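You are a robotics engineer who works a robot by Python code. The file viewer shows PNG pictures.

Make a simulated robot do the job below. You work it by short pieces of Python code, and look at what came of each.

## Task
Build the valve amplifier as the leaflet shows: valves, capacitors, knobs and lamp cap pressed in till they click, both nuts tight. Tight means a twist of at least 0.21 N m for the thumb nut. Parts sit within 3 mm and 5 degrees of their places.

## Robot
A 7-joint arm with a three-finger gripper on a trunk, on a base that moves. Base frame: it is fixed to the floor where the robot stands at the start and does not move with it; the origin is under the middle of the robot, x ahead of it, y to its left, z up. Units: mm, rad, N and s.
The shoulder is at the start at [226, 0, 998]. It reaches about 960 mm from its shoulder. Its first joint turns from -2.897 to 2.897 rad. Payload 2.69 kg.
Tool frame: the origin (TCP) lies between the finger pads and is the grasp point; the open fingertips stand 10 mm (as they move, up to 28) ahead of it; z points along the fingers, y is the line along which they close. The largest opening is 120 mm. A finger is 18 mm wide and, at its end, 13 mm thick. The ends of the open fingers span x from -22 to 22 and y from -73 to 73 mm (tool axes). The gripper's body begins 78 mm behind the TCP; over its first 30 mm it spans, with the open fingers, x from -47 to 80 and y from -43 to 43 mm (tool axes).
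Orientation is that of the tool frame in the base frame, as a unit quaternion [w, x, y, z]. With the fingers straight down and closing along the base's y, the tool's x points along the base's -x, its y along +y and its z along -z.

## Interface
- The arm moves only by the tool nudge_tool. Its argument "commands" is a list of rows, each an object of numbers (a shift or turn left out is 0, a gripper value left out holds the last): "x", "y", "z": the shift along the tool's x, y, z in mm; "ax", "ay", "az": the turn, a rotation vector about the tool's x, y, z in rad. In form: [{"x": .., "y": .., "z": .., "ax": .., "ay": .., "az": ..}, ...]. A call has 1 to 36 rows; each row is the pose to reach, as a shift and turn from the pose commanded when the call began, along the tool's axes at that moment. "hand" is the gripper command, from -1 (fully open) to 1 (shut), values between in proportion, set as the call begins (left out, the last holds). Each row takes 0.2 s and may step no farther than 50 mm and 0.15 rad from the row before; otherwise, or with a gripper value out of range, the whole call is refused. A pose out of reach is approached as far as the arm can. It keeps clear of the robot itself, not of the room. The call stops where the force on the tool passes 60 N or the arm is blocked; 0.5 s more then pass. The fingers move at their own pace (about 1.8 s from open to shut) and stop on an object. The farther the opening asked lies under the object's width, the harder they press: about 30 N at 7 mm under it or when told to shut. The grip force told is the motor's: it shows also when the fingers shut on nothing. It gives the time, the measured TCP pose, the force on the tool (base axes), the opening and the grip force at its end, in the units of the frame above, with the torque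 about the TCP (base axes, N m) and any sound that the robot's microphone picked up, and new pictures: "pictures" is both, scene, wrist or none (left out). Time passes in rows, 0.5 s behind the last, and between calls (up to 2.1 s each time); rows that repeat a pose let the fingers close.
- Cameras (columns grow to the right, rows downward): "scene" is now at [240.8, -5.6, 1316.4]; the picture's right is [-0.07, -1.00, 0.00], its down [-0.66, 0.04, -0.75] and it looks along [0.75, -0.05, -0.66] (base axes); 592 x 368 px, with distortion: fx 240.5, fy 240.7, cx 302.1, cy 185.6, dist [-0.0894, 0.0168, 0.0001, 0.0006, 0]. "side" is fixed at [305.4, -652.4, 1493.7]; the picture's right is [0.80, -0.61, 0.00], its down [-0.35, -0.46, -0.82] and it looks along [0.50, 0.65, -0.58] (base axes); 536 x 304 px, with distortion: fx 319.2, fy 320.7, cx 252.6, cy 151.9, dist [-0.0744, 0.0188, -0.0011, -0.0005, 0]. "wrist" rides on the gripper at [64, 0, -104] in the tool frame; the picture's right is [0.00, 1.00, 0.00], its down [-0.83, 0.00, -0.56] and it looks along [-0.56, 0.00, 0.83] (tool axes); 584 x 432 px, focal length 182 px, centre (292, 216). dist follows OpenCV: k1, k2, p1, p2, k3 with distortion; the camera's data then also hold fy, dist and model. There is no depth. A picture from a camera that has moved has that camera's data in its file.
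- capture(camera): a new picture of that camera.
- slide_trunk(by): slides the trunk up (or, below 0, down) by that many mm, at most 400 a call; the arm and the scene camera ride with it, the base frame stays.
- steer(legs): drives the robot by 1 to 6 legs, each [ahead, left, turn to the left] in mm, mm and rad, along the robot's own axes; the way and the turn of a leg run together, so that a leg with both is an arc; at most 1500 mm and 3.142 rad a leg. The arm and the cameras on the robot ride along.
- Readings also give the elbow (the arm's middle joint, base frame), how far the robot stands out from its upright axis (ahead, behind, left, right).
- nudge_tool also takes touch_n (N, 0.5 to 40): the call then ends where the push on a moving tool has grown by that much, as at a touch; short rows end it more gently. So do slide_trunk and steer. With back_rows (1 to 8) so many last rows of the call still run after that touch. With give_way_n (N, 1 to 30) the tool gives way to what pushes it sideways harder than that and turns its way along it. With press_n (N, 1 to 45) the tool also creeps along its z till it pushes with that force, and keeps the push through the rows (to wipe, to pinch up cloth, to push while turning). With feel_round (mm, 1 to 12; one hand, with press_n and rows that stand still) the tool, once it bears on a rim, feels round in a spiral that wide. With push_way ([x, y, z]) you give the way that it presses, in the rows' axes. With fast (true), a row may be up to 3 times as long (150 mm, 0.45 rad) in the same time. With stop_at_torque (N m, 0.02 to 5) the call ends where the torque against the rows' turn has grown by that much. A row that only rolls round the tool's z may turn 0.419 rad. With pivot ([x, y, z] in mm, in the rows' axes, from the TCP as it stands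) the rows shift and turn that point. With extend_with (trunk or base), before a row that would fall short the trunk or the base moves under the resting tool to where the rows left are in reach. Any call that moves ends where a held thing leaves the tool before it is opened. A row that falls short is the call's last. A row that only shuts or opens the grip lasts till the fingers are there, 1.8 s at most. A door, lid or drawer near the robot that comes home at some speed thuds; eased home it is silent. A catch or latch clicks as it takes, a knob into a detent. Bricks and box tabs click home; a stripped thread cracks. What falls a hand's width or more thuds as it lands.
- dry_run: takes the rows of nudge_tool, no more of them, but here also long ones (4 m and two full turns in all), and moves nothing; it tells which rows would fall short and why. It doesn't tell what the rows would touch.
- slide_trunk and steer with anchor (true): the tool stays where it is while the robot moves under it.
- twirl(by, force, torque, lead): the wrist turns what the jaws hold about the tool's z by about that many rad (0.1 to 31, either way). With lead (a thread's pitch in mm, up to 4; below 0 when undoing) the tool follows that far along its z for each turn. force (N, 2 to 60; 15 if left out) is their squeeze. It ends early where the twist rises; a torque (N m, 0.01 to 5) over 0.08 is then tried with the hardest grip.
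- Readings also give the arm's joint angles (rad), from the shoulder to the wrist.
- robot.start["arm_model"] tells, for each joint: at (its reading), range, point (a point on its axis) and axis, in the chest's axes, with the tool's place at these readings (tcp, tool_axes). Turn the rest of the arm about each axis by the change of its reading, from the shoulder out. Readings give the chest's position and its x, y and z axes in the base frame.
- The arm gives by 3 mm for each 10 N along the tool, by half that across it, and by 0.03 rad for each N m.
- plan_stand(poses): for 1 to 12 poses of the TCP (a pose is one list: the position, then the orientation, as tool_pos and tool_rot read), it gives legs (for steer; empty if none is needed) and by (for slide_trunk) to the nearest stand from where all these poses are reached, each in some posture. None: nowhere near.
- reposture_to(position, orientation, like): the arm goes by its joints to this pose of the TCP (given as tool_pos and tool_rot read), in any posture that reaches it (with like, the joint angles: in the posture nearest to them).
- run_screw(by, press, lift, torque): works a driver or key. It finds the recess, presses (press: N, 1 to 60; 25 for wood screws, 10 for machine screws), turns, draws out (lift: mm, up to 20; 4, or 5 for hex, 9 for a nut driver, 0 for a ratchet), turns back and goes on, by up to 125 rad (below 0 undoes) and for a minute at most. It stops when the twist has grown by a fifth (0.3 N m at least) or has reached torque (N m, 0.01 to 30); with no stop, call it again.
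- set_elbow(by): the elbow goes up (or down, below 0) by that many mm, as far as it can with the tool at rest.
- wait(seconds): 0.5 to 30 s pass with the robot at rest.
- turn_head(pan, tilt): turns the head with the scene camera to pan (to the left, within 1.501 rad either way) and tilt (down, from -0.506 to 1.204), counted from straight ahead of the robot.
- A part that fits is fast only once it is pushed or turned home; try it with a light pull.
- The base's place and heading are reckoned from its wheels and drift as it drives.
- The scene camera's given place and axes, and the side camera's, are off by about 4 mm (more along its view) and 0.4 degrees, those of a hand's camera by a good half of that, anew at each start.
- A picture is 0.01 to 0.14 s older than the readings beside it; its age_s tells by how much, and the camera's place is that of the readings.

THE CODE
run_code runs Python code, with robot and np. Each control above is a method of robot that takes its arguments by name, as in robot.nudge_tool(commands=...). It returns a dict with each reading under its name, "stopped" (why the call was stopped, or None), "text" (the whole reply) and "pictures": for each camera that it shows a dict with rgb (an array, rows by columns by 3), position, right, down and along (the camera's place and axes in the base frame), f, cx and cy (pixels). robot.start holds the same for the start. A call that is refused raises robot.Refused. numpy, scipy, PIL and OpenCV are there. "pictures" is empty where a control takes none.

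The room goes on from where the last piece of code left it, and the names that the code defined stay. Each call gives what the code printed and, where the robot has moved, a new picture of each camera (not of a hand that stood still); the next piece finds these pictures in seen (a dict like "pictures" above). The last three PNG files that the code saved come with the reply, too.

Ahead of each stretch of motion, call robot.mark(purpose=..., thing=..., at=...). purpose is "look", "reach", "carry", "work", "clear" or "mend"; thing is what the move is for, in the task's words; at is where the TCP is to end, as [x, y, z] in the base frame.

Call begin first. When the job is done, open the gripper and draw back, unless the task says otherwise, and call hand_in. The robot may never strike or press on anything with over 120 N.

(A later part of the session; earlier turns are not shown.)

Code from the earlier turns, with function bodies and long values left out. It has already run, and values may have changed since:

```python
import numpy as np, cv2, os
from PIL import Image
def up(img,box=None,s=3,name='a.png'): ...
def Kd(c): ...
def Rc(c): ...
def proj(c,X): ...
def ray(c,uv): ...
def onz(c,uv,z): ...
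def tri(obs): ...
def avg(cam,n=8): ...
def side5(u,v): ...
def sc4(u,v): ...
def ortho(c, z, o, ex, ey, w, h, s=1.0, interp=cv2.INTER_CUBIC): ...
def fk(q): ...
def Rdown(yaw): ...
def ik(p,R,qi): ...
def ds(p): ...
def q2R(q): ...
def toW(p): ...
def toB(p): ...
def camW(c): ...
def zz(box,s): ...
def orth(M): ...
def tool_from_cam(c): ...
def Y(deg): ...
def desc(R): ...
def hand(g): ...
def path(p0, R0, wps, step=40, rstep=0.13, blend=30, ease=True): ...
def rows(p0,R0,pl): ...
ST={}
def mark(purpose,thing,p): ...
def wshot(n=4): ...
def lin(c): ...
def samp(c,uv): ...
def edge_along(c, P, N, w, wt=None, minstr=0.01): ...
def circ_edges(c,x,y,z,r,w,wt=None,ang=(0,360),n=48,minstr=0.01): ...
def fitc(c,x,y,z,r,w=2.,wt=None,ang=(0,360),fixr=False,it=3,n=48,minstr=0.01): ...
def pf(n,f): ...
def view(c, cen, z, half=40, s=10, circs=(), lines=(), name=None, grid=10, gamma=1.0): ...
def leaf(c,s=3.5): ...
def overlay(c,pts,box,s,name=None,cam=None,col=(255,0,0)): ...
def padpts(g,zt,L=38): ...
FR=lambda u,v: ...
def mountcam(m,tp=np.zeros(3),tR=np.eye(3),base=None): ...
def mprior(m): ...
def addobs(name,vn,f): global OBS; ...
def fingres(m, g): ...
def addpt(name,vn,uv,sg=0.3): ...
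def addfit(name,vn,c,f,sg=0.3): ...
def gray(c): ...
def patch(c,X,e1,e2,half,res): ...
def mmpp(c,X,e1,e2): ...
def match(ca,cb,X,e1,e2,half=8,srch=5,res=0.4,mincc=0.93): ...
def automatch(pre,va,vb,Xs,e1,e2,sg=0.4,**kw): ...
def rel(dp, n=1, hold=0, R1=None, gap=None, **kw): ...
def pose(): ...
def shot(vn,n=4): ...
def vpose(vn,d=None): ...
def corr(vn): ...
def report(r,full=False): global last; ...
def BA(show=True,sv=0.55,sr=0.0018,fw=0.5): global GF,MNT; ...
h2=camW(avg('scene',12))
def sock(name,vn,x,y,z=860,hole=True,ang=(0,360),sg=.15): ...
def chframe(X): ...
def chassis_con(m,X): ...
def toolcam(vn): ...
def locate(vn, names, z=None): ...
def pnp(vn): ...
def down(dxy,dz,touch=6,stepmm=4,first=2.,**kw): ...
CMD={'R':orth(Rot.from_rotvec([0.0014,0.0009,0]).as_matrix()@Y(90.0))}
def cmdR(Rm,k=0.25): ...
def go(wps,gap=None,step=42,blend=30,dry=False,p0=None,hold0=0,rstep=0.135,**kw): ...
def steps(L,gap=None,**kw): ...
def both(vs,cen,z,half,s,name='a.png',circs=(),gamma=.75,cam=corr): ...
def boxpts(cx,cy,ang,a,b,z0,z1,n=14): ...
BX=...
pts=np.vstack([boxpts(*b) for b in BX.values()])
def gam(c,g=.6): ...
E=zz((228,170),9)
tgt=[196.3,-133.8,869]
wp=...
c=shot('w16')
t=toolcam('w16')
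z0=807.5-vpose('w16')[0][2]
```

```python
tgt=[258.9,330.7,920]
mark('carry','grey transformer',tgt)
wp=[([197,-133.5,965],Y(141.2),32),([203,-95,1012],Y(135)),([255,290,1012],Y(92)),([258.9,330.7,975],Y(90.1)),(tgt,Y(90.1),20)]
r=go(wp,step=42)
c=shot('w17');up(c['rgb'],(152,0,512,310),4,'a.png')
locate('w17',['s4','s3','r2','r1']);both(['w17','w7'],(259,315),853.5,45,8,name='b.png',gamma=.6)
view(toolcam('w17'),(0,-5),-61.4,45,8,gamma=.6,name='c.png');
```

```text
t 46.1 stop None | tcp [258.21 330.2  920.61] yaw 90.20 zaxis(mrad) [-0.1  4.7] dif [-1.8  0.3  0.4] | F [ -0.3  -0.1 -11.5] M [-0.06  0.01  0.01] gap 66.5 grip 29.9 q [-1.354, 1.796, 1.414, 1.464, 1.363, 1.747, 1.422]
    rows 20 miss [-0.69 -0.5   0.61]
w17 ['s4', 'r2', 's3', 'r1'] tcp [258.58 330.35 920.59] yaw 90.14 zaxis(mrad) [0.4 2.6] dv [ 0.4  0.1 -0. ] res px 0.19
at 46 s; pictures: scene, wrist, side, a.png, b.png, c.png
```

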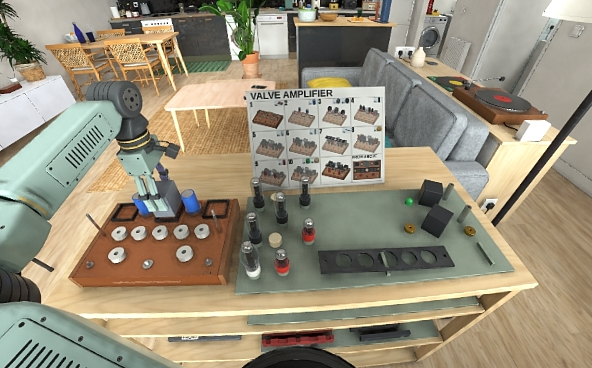

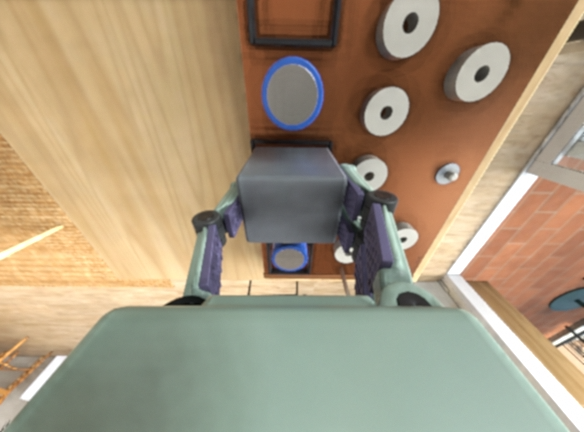

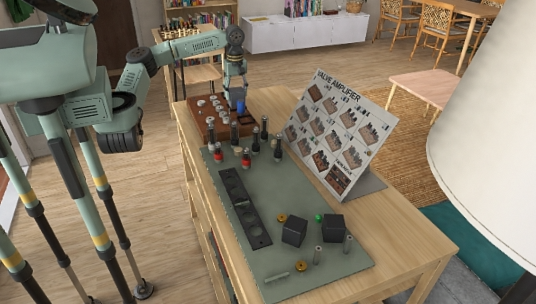

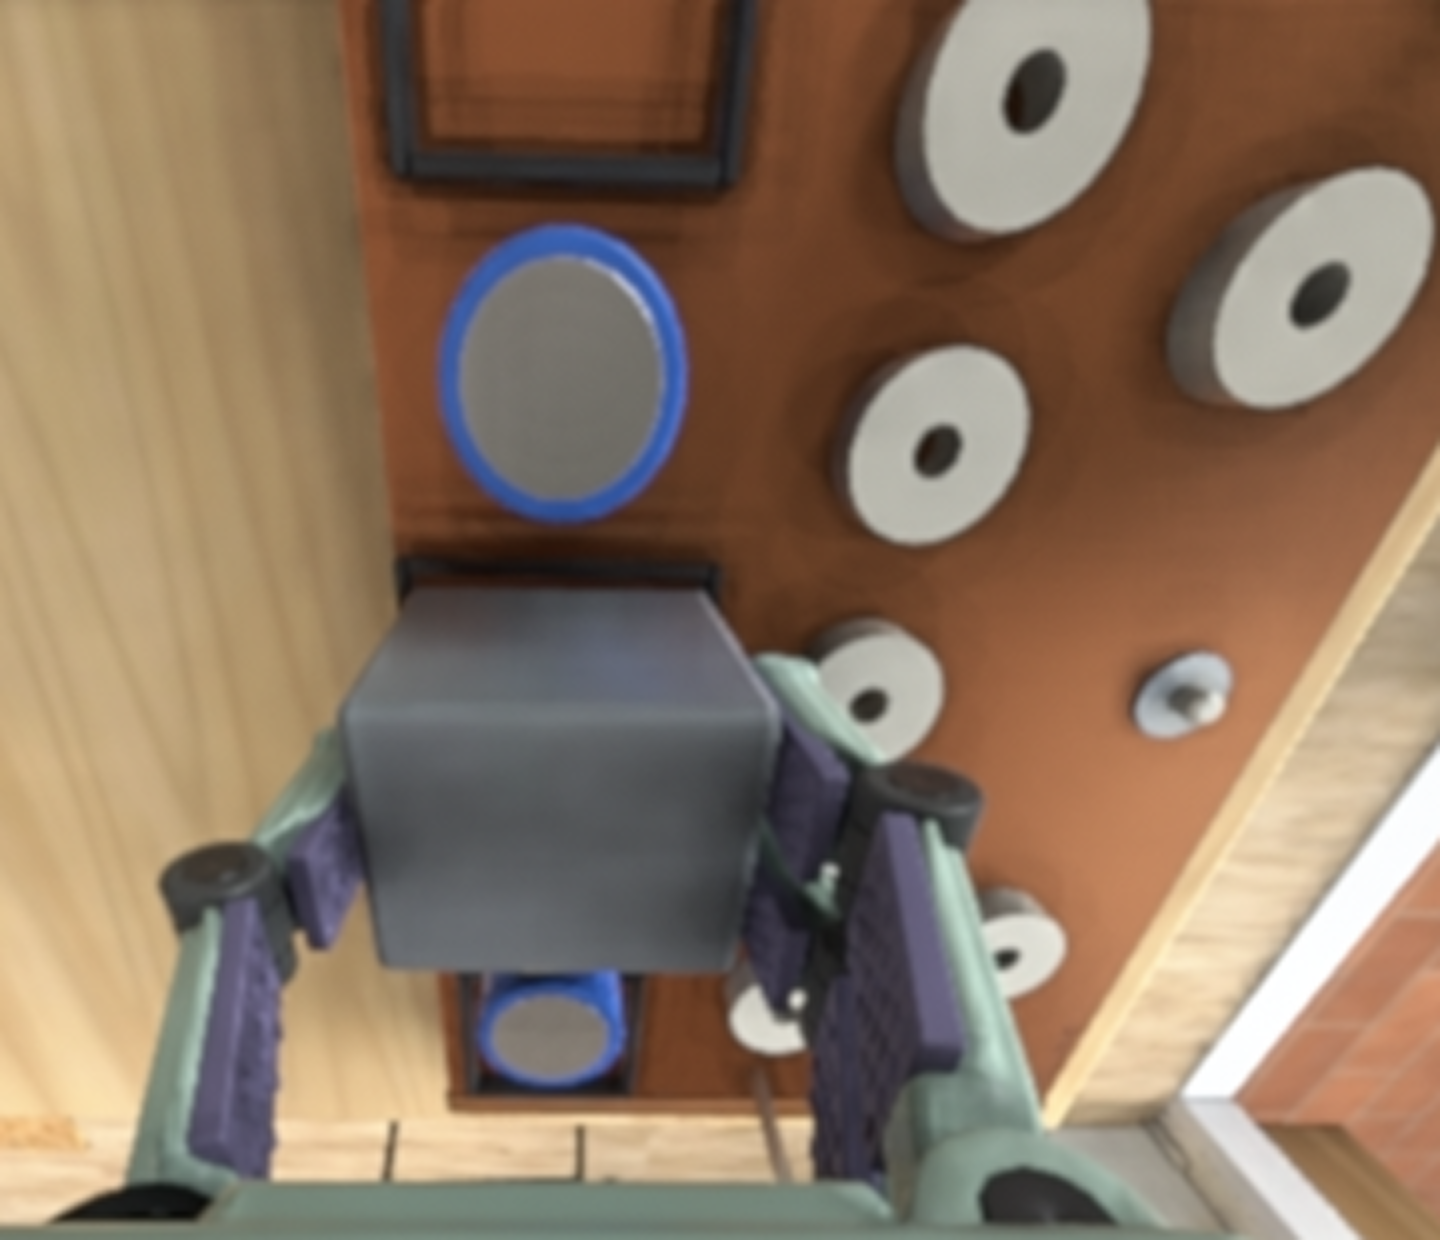

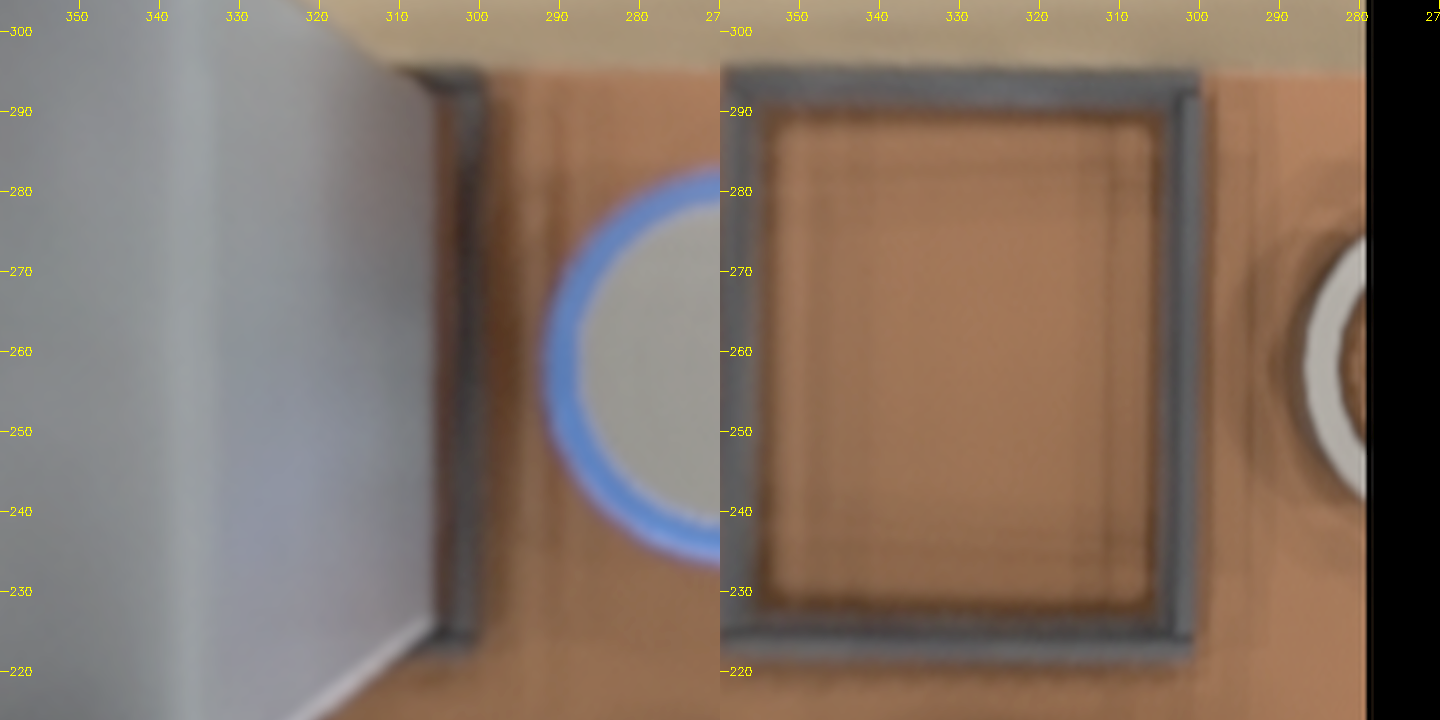

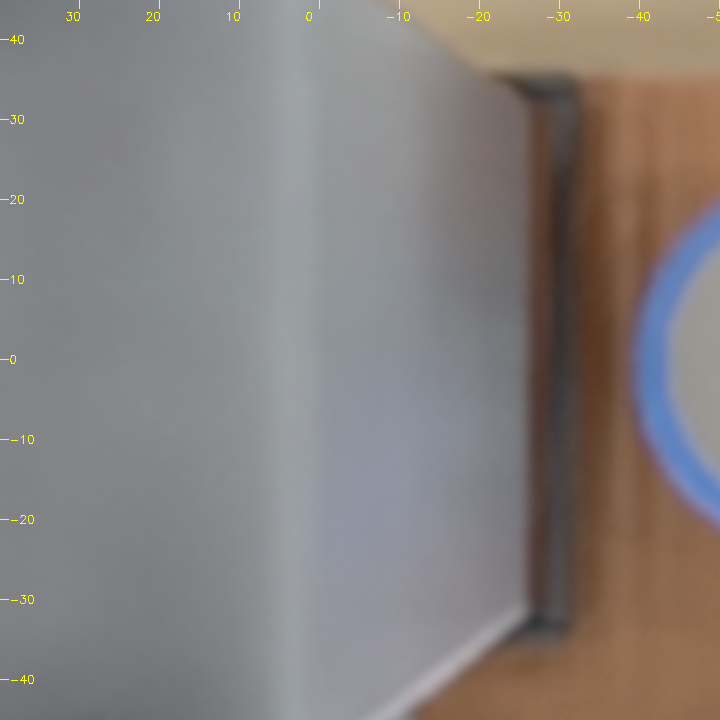

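```python
mark('carry','grey transformer',[258.5,331.3,908])
dx,dy=-.2,1.0
r=steps([(dx,dy,-2)]+[(dx,dy,-z) for z in(5,8,11,13,15,17,19,21)],touch_n=12)
c=shot('w18');locate('w18',['s4','s3','r2']);both(['w18','w7'],(259,315),853.5,45,8,name='b.png',gamma=.6)
```

```text
t 48.4 stop stopped in row 9: the force on the tool changed by as much as was asked; the commanded pose now lies on the row's line, as far along as the tool got | tcp [258.66 330.76 907.96] yaw 90.07 zaxis(mrad) [-3.7  3.7] dif [-0.7 -0.4 -0.5] | F [-1.2 -1.4 -7.6] M [ 0.02  0.13 -0.02] gap 66.5 grip 29.5 q [-1.356, 1.78, 1.429, 1.473, 1.377, 1.731, 1.421]
    stopped in row 9: the force on the tool changed by as much as was asked; the commanded pose now lies on the row's line, as far along as the tool got
    moved [  0.45   0.56 -12.65]
w18 ['s4', 'r2', 's3'] tcp [258.78 331.07 907.43] yaw 90.17 zaxis(mrad) [-3.6  3.7] dv [ 0.1  0.3 -0.5] res px 0.13
at 48 s; pictures: scene, wrist, side, b.png
```

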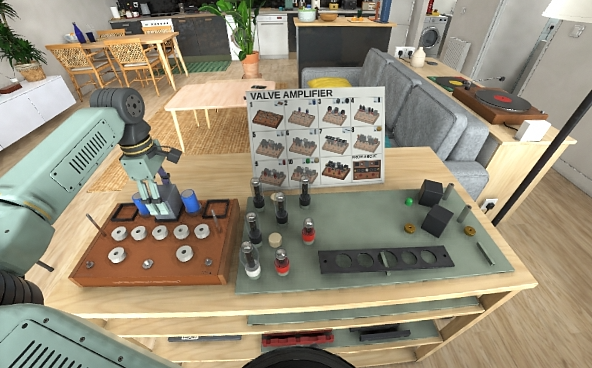

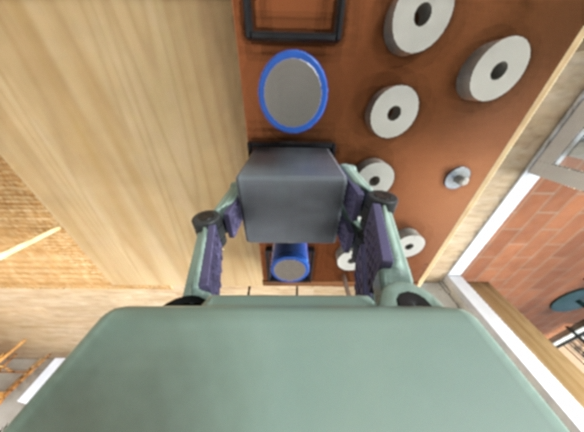

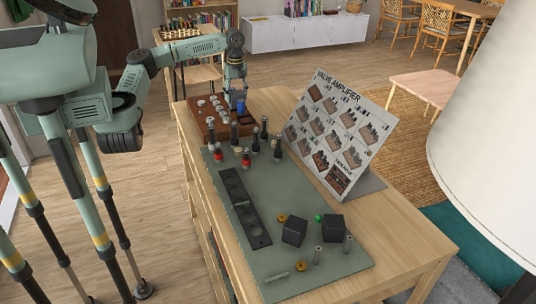

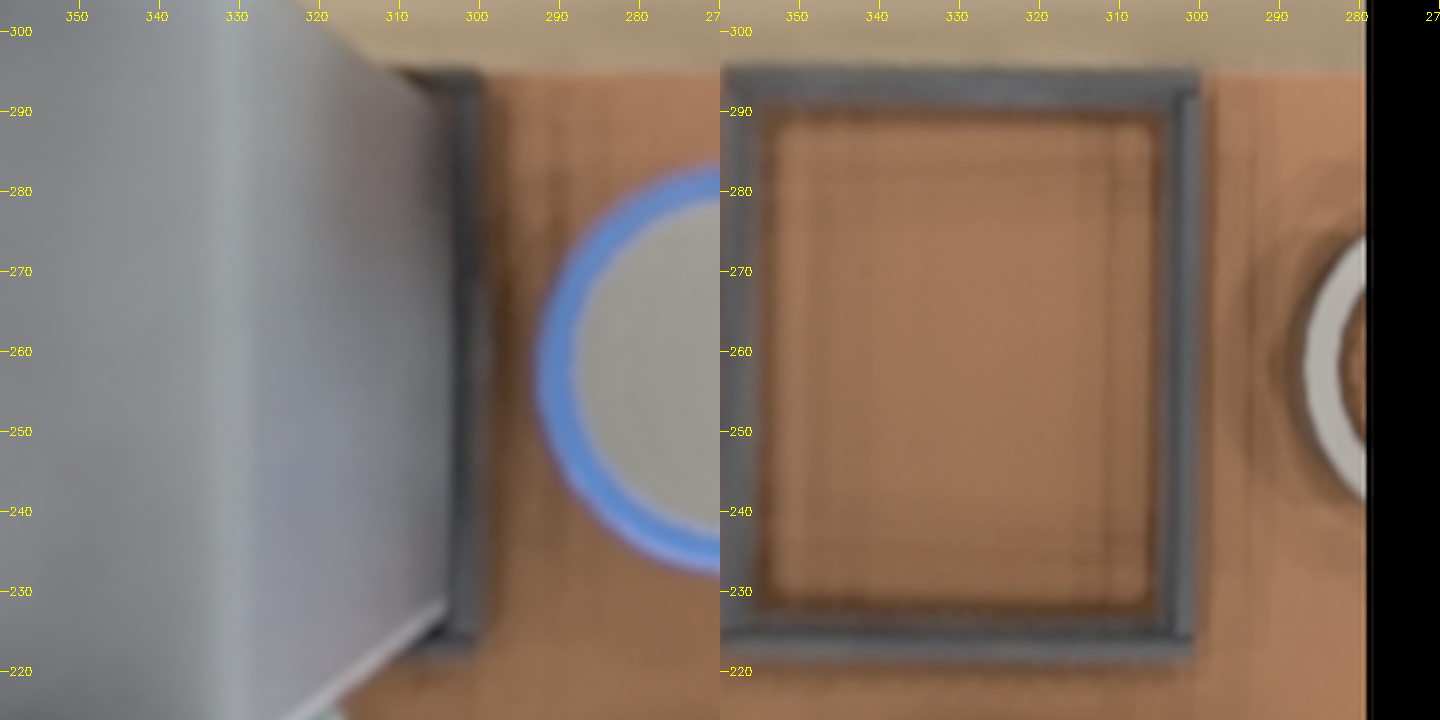

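```python
tgt=[282.8,-402.8,859]
p0=pose()[0]
def goh(pre,wps,gap=None,step=45,**kw):
    # pre: first rows (shifts) while the fingers open, then the path
    p0=pose()[0];R0=CMD['R'];pl=[(p0+np.array(d,float),R0) for d in pre]
    pl+=path(pl[-1][0],R0,wps,step=step,rstep=.135);rw=rows(p0,R0,pl)
    if gap is not None: kw['hand']=hand(gap)
    r=robot.nudge_tool(commands=rw,**kw);report(r);CMD['R']=wps[-1][1];cmdR(ST['R'])
    print('    rows',len(rw),'miss',ST['p']-np.array(wps[-1][0]));return r
wp=[([p0[0],p0[1],962],Y(90),30),([260,290,990],Y(89)),([282,-365,975],Y(68)),([282.8,-402.8,930],Y(66.1)),(tgt,Y(66.1),25)]
go(wp,dry=True,hold0=2)
mark('reach','black transformer',tgt)
r=goh([(0,0,-1.5)]*2,wp,gap=76)
c=shot('w19');overlay(gam(c),boxpts(*BX['B1']),(192,110,392,280),7,'a.png');
```

```text
27 every row is in reach
t 53.8 stop None | tcp [ 281.81 -402.1   859.42] yaw 66.25 zaxis(mrad) [ 5.7 -1.6] dif [0.3 0.6 1.4] | F [-0.1  0.5 -1.1] M [-0.02 -0.04  0.03] gap 75.5 grip 0.2 q [0.134, 1.806, 1.669, 1.133, 1.319, 1.581, 0.728]
    rows 25 miss [-0.99  0.7   0.42]
at 54 s; pictures: scene, wrist, side, a.png
```

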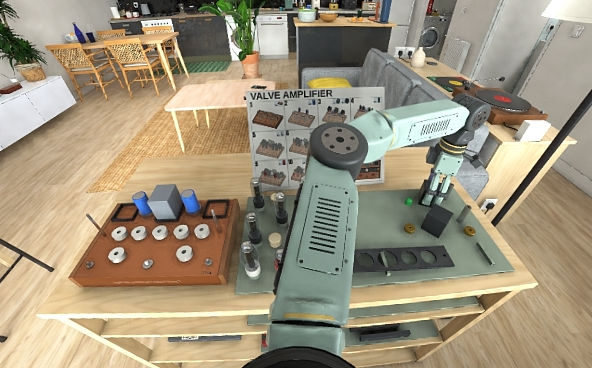

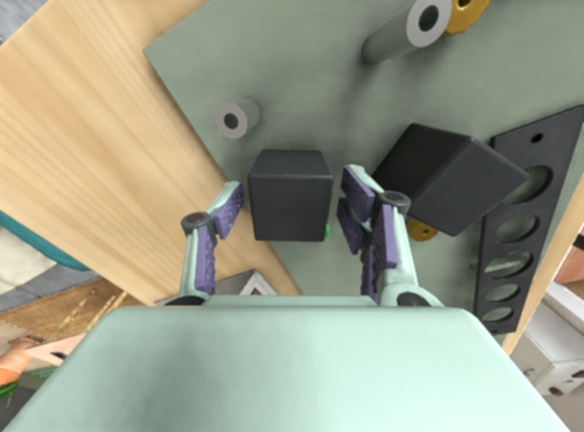

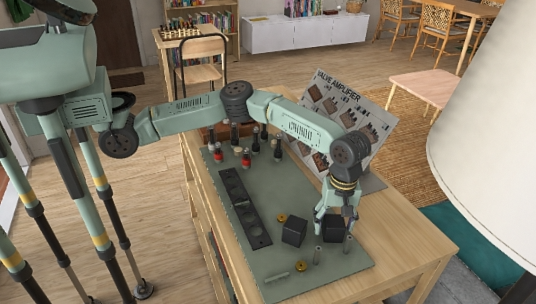

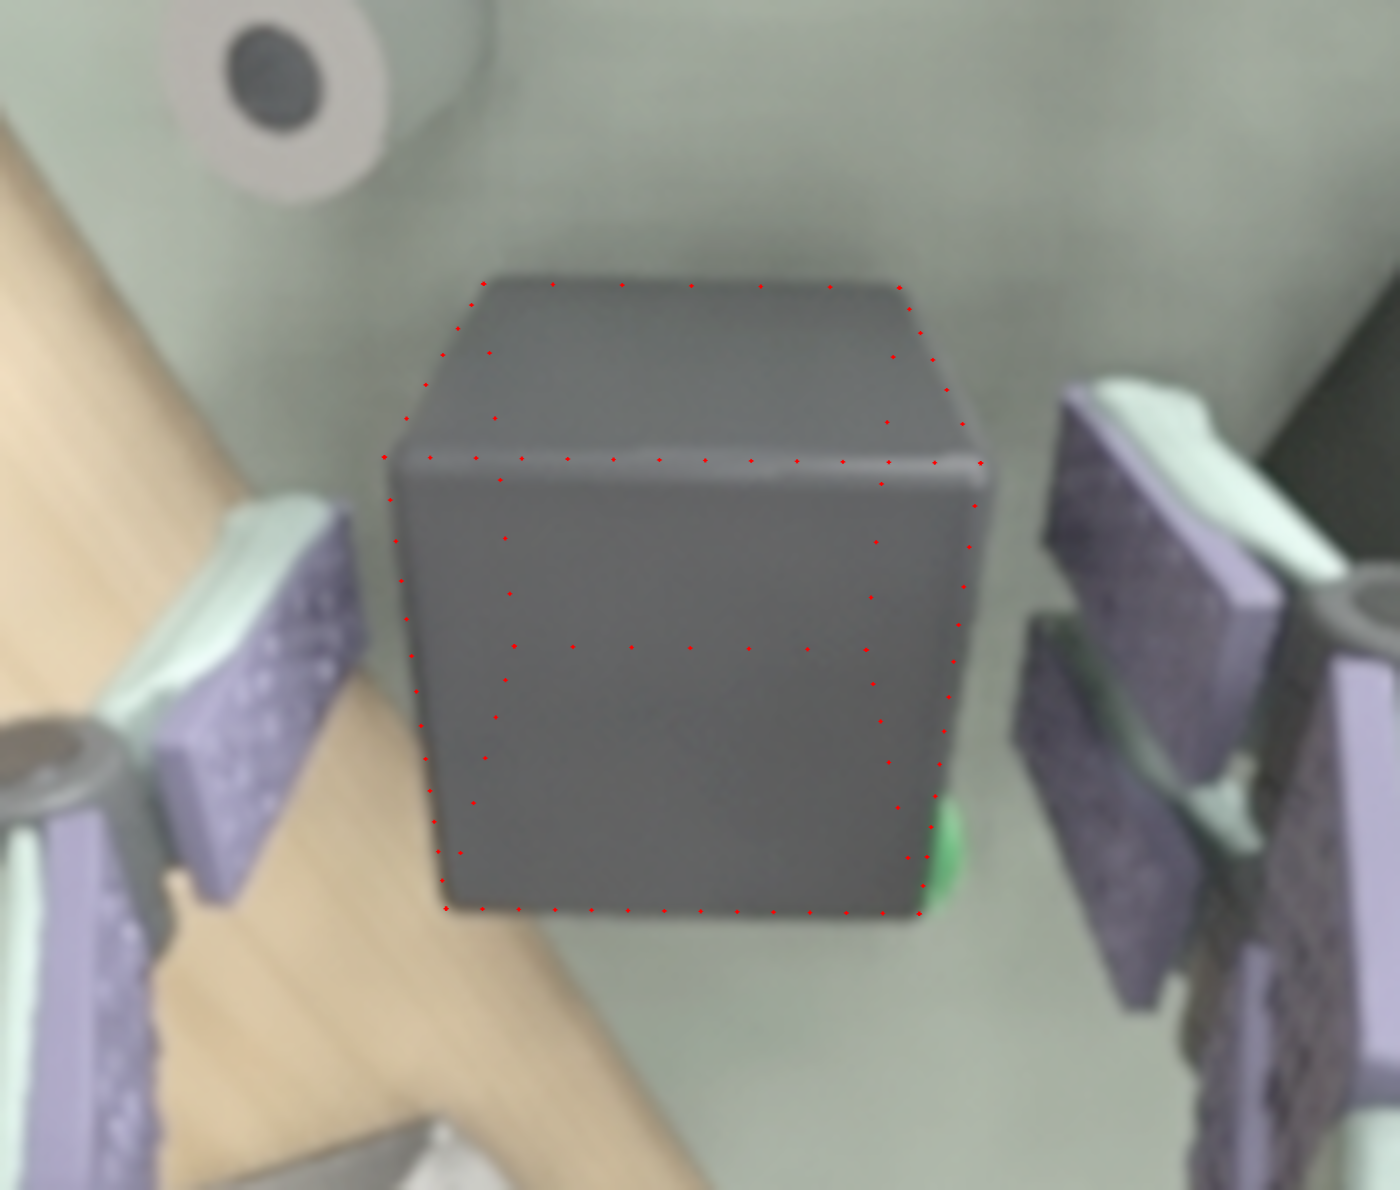

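```python
mark('reach','black transformer',[282.4,-402.6,859])
r=steps([(0.5,-.5,0)]*4,gap=40)
c=shot('w20');t=toolcam('w20');z0=807.5-vpose('w20')[0][2];print(z0)
Image.fromarray(np.hstack([view(t,(0,-5),z0,40,8,gamma=.6),view(t,(0,-5),z0+57,40,8,gamma=.6)])).save('a.png')
c=corr('w19')
Image.fromarray(np.hstack([view(c,(180,-372),864.5,50,7,gamma=.5),view(c,(180,-372),807.5,50,7,gamma=.5)])).save('b.png')
Image.fromarray(np.hstack([view(c,(240,-455),865,(45,75),7,gamma=.8),view(c,(240,-455),807.5,(45,75),7,gamma=.8)])).save('c.png')
```

```text
t 55.3 stop None | tcp [ 282.69 -402.79  859.33] yaw 66.23 zaxis(mrad) [ 3.9 -1.2] dif [ 0.  -0.1 -0.3] | F [-1.5  0.9  0.3] M [ 0.01  0.06 -0.03] gap 51.9 grip 29.7 q [0.14, 1.806, 1.669, 1.124, 1.319, 1.583, 0.733]
    mean force: [-0.67, 0.63, 0.45]
    moved [ 0.88 -0.69 -0.1 ]
-51.828709677141205
at 55 s; pictures: scene, wrist, side, a.png, b.png, c.png
```

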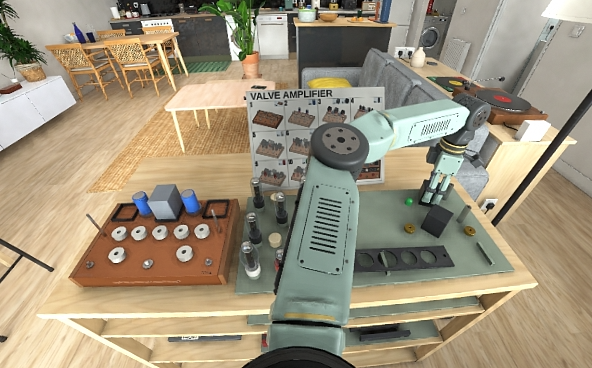

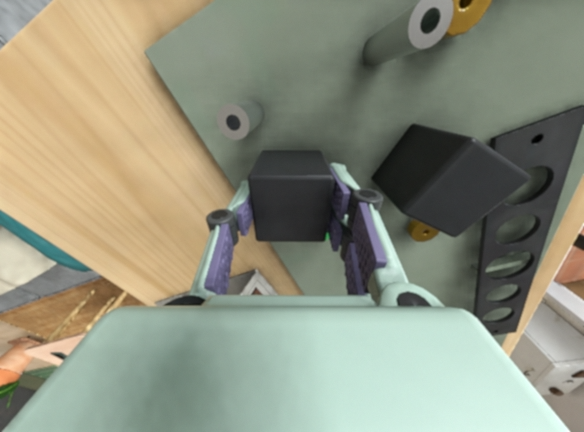

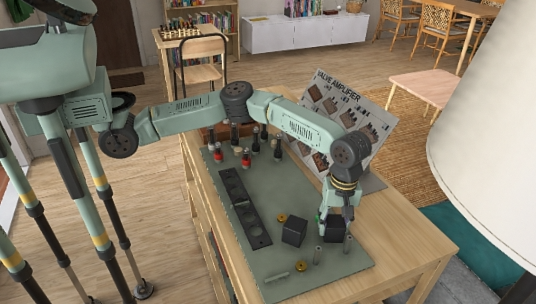

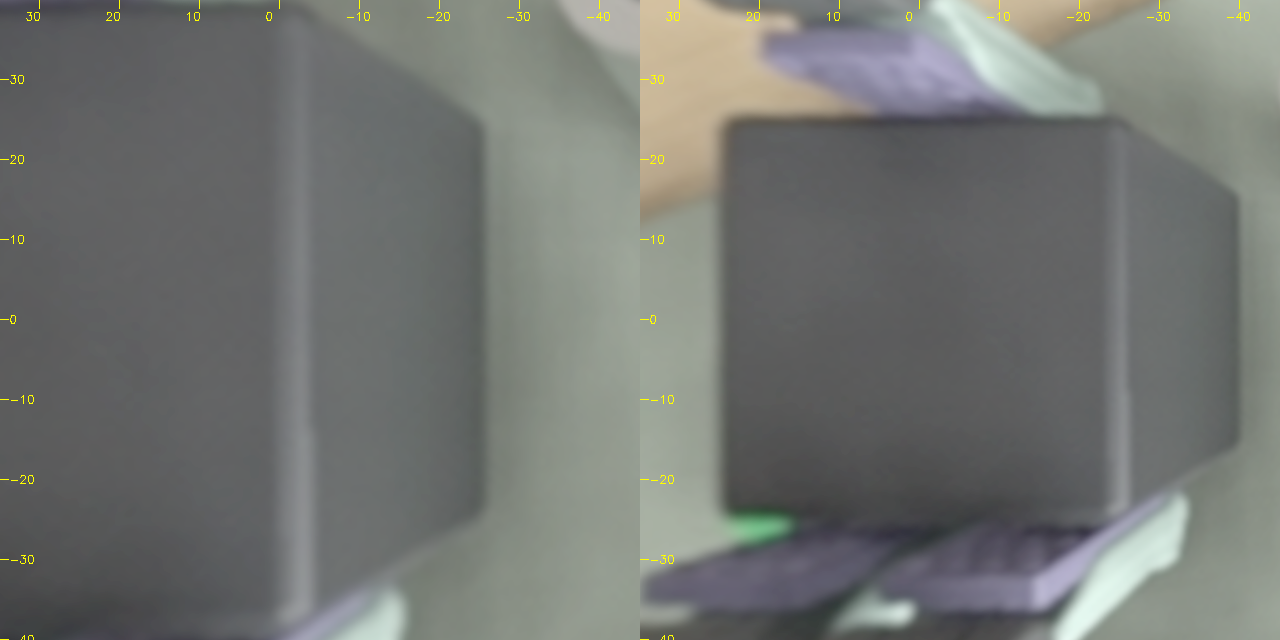

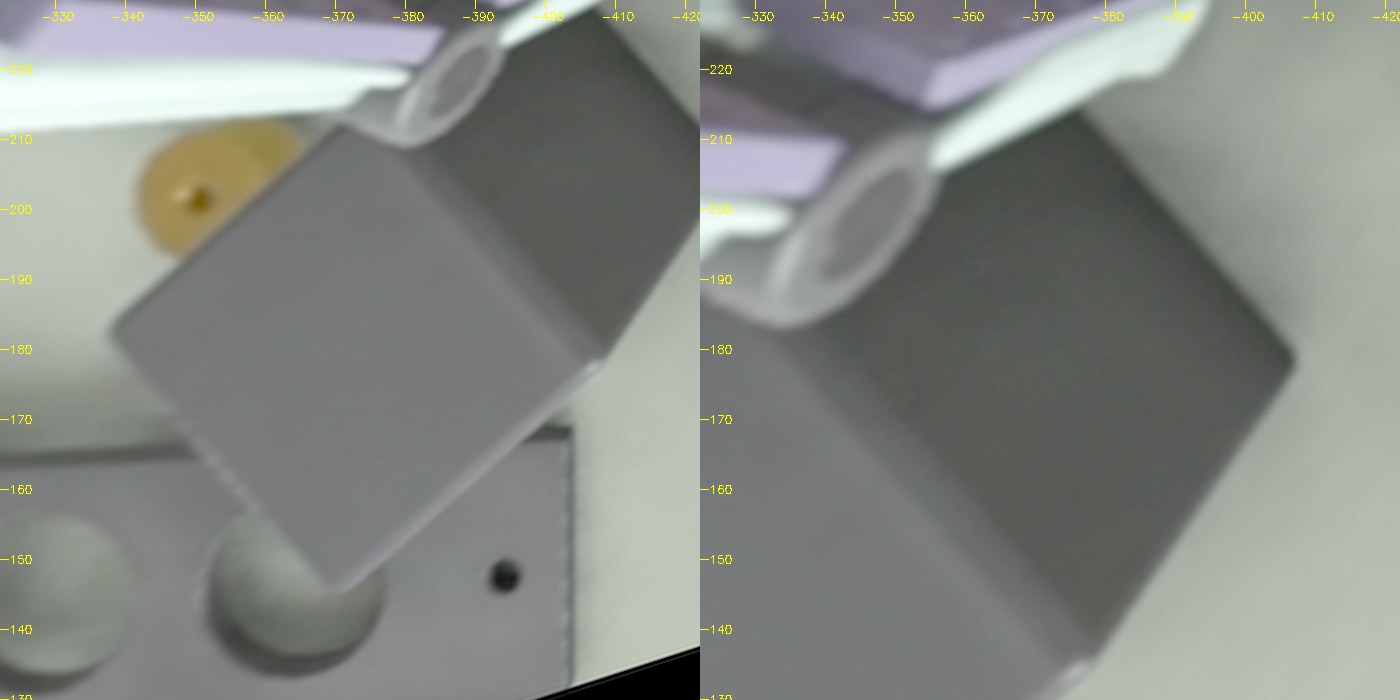

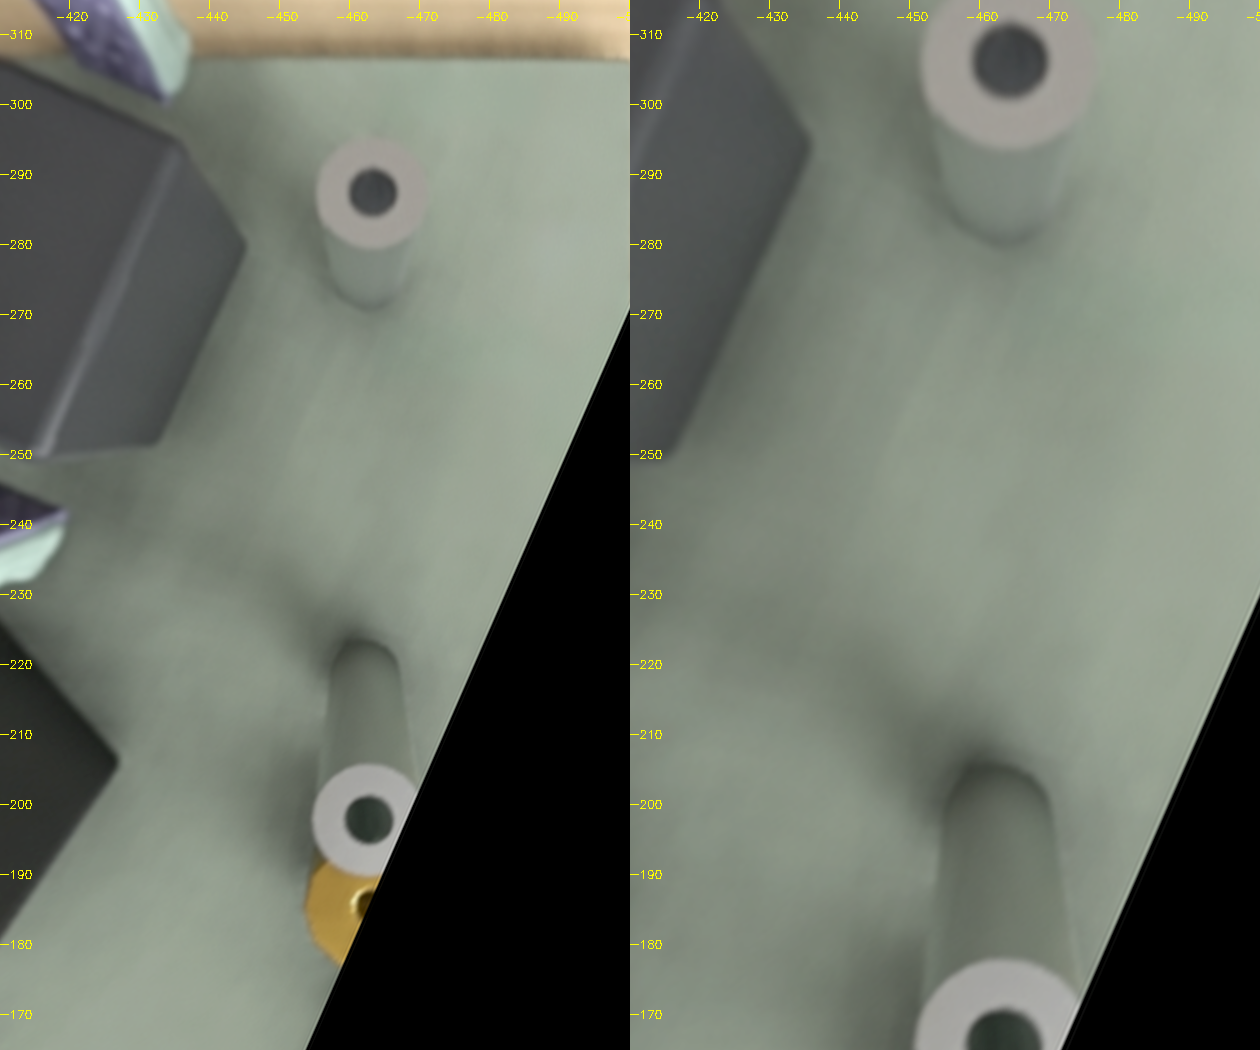

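```python
BX['B2']=(180.2,-372.5,40.9,50,50,807.5,864.5)
tgt=[260.5,454.5,911]
mark('carry','black transformer',tgt)
wp=[([282.7,-402.8,945],Y(66.2),32),([281,-350,1002],Y(68)),([261,415,1002],Y(89)),([260.5,454.5,968],Y(89.5)),(tgt,Y(89.5),20)]
go(wp,dry=True)
r=go(wp,step=45)
c=shot('w21');up(c['rgb'],(152,0,512,310),4,'a.png')
locate('w21',['s1','s2','r1']);both(['w21'],(260,440),853.5,45,10,name='b.png',gamma=.6)
view(toolcam('w21'),(0,-5),-51.8,40,8,gamma=.6,name='c.png');
```

```text
29 every row is in reach
t 61.1 stop None | tcp [262.21 453.2  909.64] yaw 89.54 zaxis(mrad) [-2.7  1.2] dif [ 0.5  2.  -0.9] | F [-0.5  0.4 -6.5] M [-0.02  0.04 -0.01] gap 51.9 grip 29.1 q [-1.288, 1.761, 1.454, 1.044, 1.464, 1.768, 1.805]
    rows 27 miss [ 1.71 -1.3  -1.36]
w21 ['s2', 'r1', 's1'] tcp [261.95 452.96 910.24] yaw 89.44 zaxis(mrad) [-2.4  0.7] dv [-0.3 -0.2  0.6] res px 0.1
at 61 s; pictures: scene, wrist, side, a.png, b.png, c.png
```

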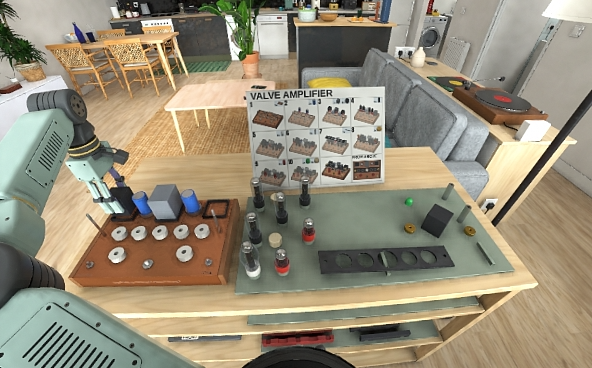

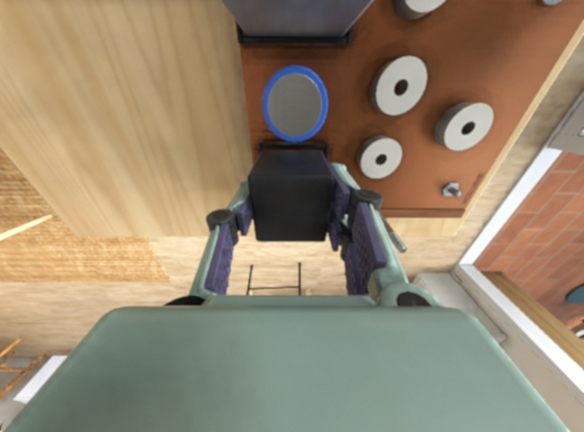

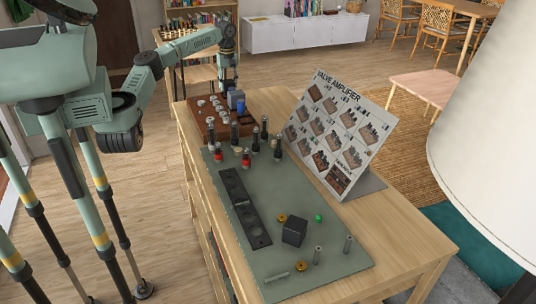

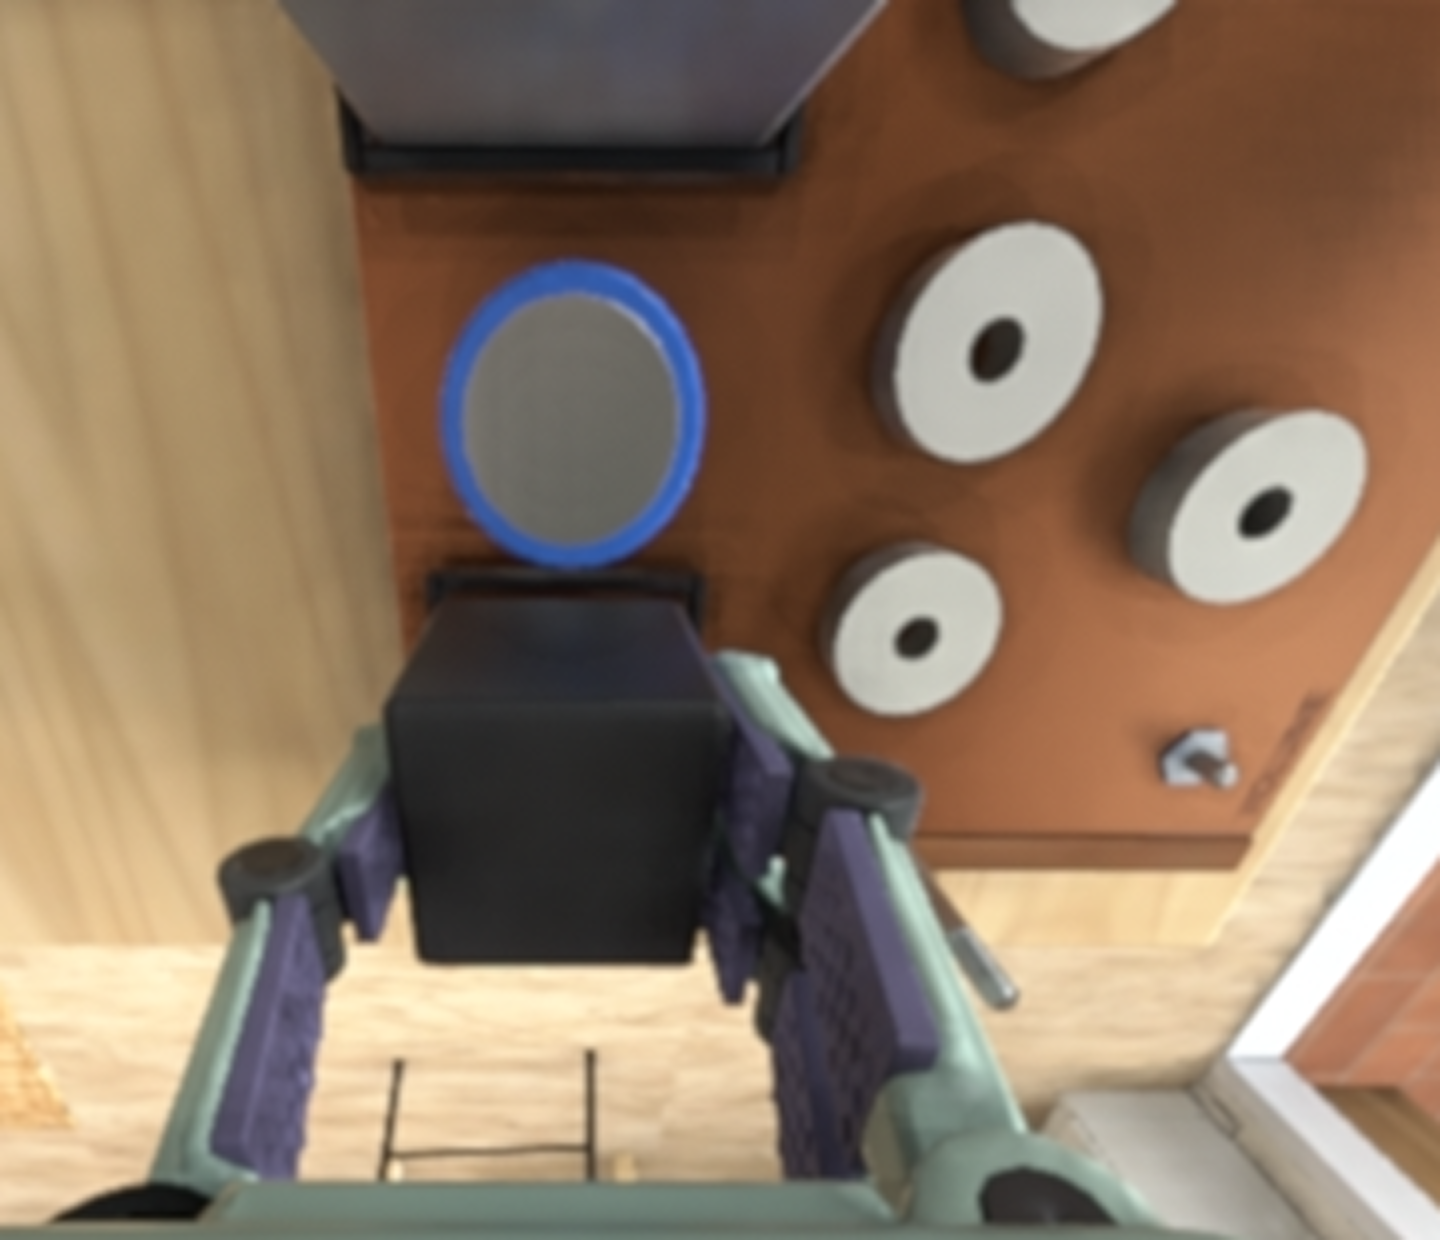

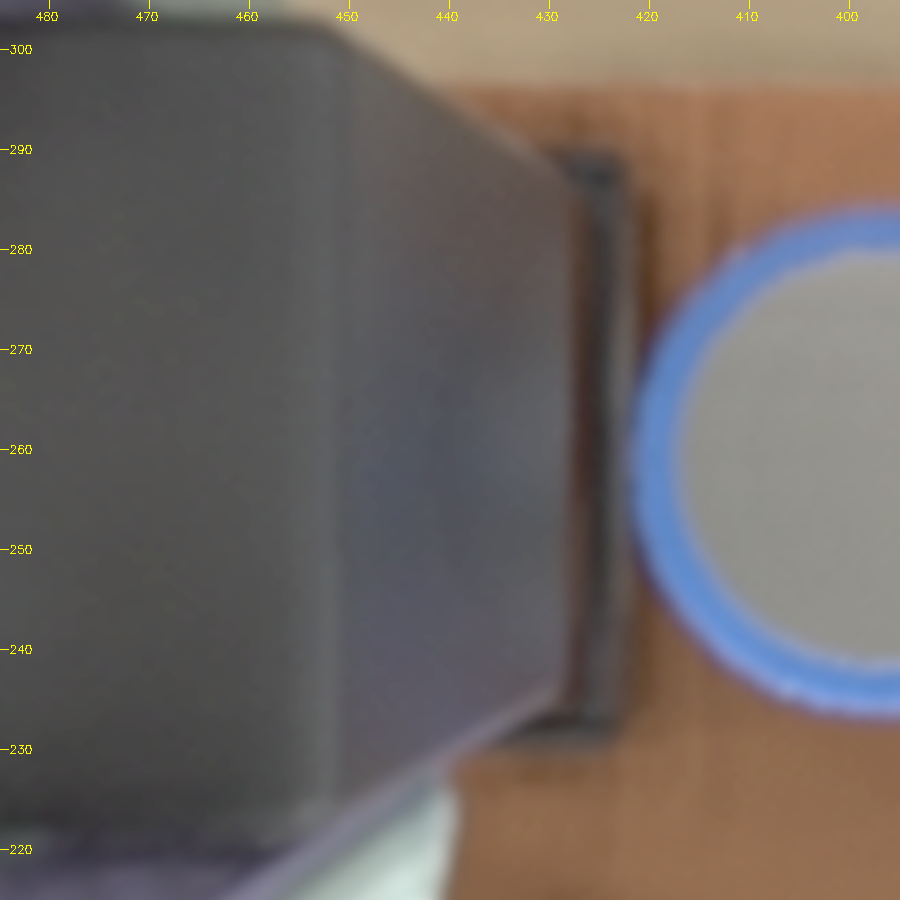

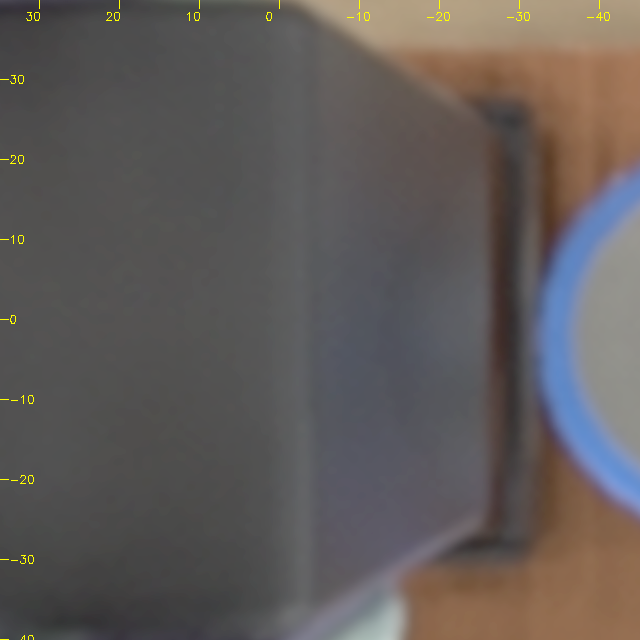

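```python
mark('carry','black transformer',[260.3,454.5,898])
dx,dy=-1.6,1.5
r=steps([(dx,dy,-1.5)]+[(dx,dy,-z) for z in(4,7,10,12,14,16,18,20)],touch_n=10)
c=shot('w22');locate('w22',['s1','s2','r1']);both(['w22'],(260,440),853.5,45,8,name='b.png',gamma=.6)
```

```text
t 63.5 stop stopped in row 9: the force on the tool changed by as much as was asked; the commanded pose now lies on the row's line, as far along as the tool got | tcp [259.41 455.94 897.23] yaw 89.42 zaxis(mrad) [3.6 1.4] dif [-1.9 -1.1  1.7] | F [-1.1 -1.6 -4.4] M [-0.01 -0.04  0.04] gap 51.9 grip 30.0 q [-1.306, 1.744, 1.459, 1.068, 1.471, 1.747, 1.799]
    stopped in row 9: the force on the tool changed by as much as was asked; the commanded pose now lies on the row's line, as far along as the tool got
    moved [ -2.8    2.74 -12.41]
w22 ['s2', 'r1', 's1'] tcp [259.73 454.8  897.87] yaw 89.40 zaxis(mrad) [4.4 0.9] dv [ 0.3 -1.1  0.6] res px 0.14
at 64 s; pictures: scene, wrist, side, b.png
```

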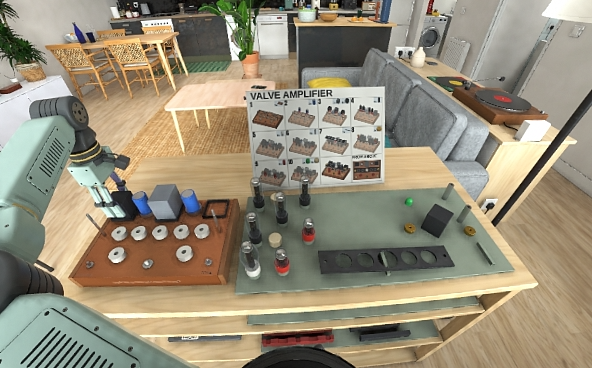

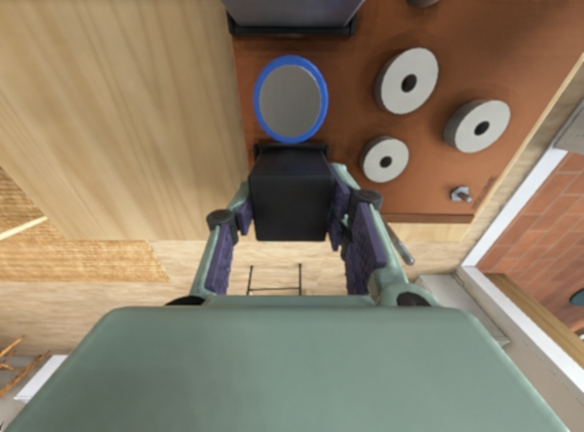

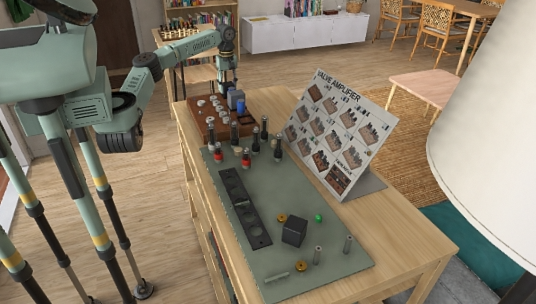

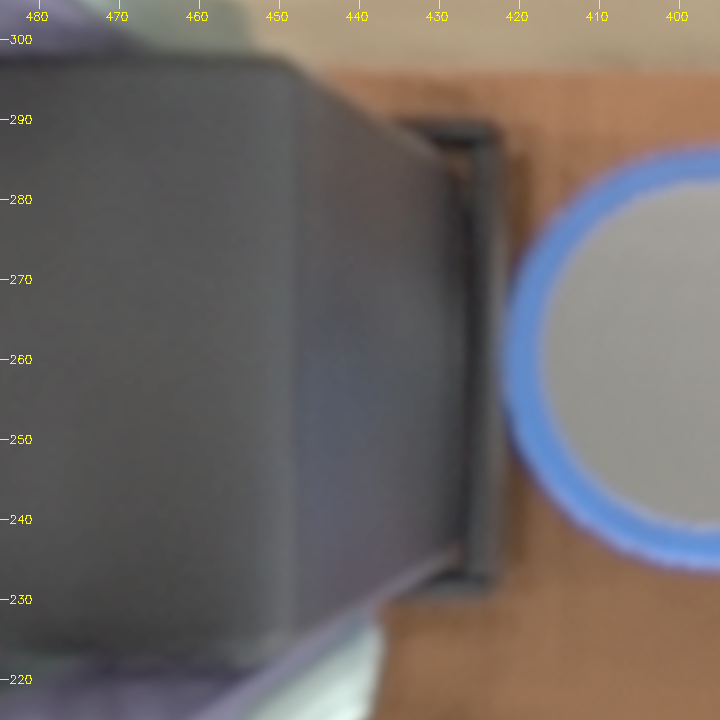

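```python
tgt=[180.2,-372.5,859]
p0=pose()[0]
wp=[([p0[0],p0[1],958],Y(89.5),30),([258,410,988],Y(88)),([184,-335,980],Y(44)),([180.2,-372.5,930],Y(40.9)),(tgt,Y(40.9),25)]
go(wp,dry=True,hold0=2)
mark('reach','black transformer',tgt)
r=goh([(0,0,-1)]*2,wp,gap=72)
c=shot('w23');overlay(gam(c),boxpts(*BX['B2']),(192,110,392,280),6,'a.png');
```

```text
29 every row is in reach
t 69.5 stop None | tcp [ 179.11 -372.76  860.44] yaw 41.07 zaxis(mrad) [ 6.4 -3.3] dif [-0.5  1.3 -0.1] | F [-0.7  0.5 -0.1] M [ 0.02  0.02 -0.03] gap 71.6 grip 0.0 q [-0.031, 1.848, 1.595, 1.602, 1.299, 1.536, 0.86]
    rows 28 miss [-1.09 -0.26  1.44]
at 70 s; pictures: scene, wrist, side, a.png
```

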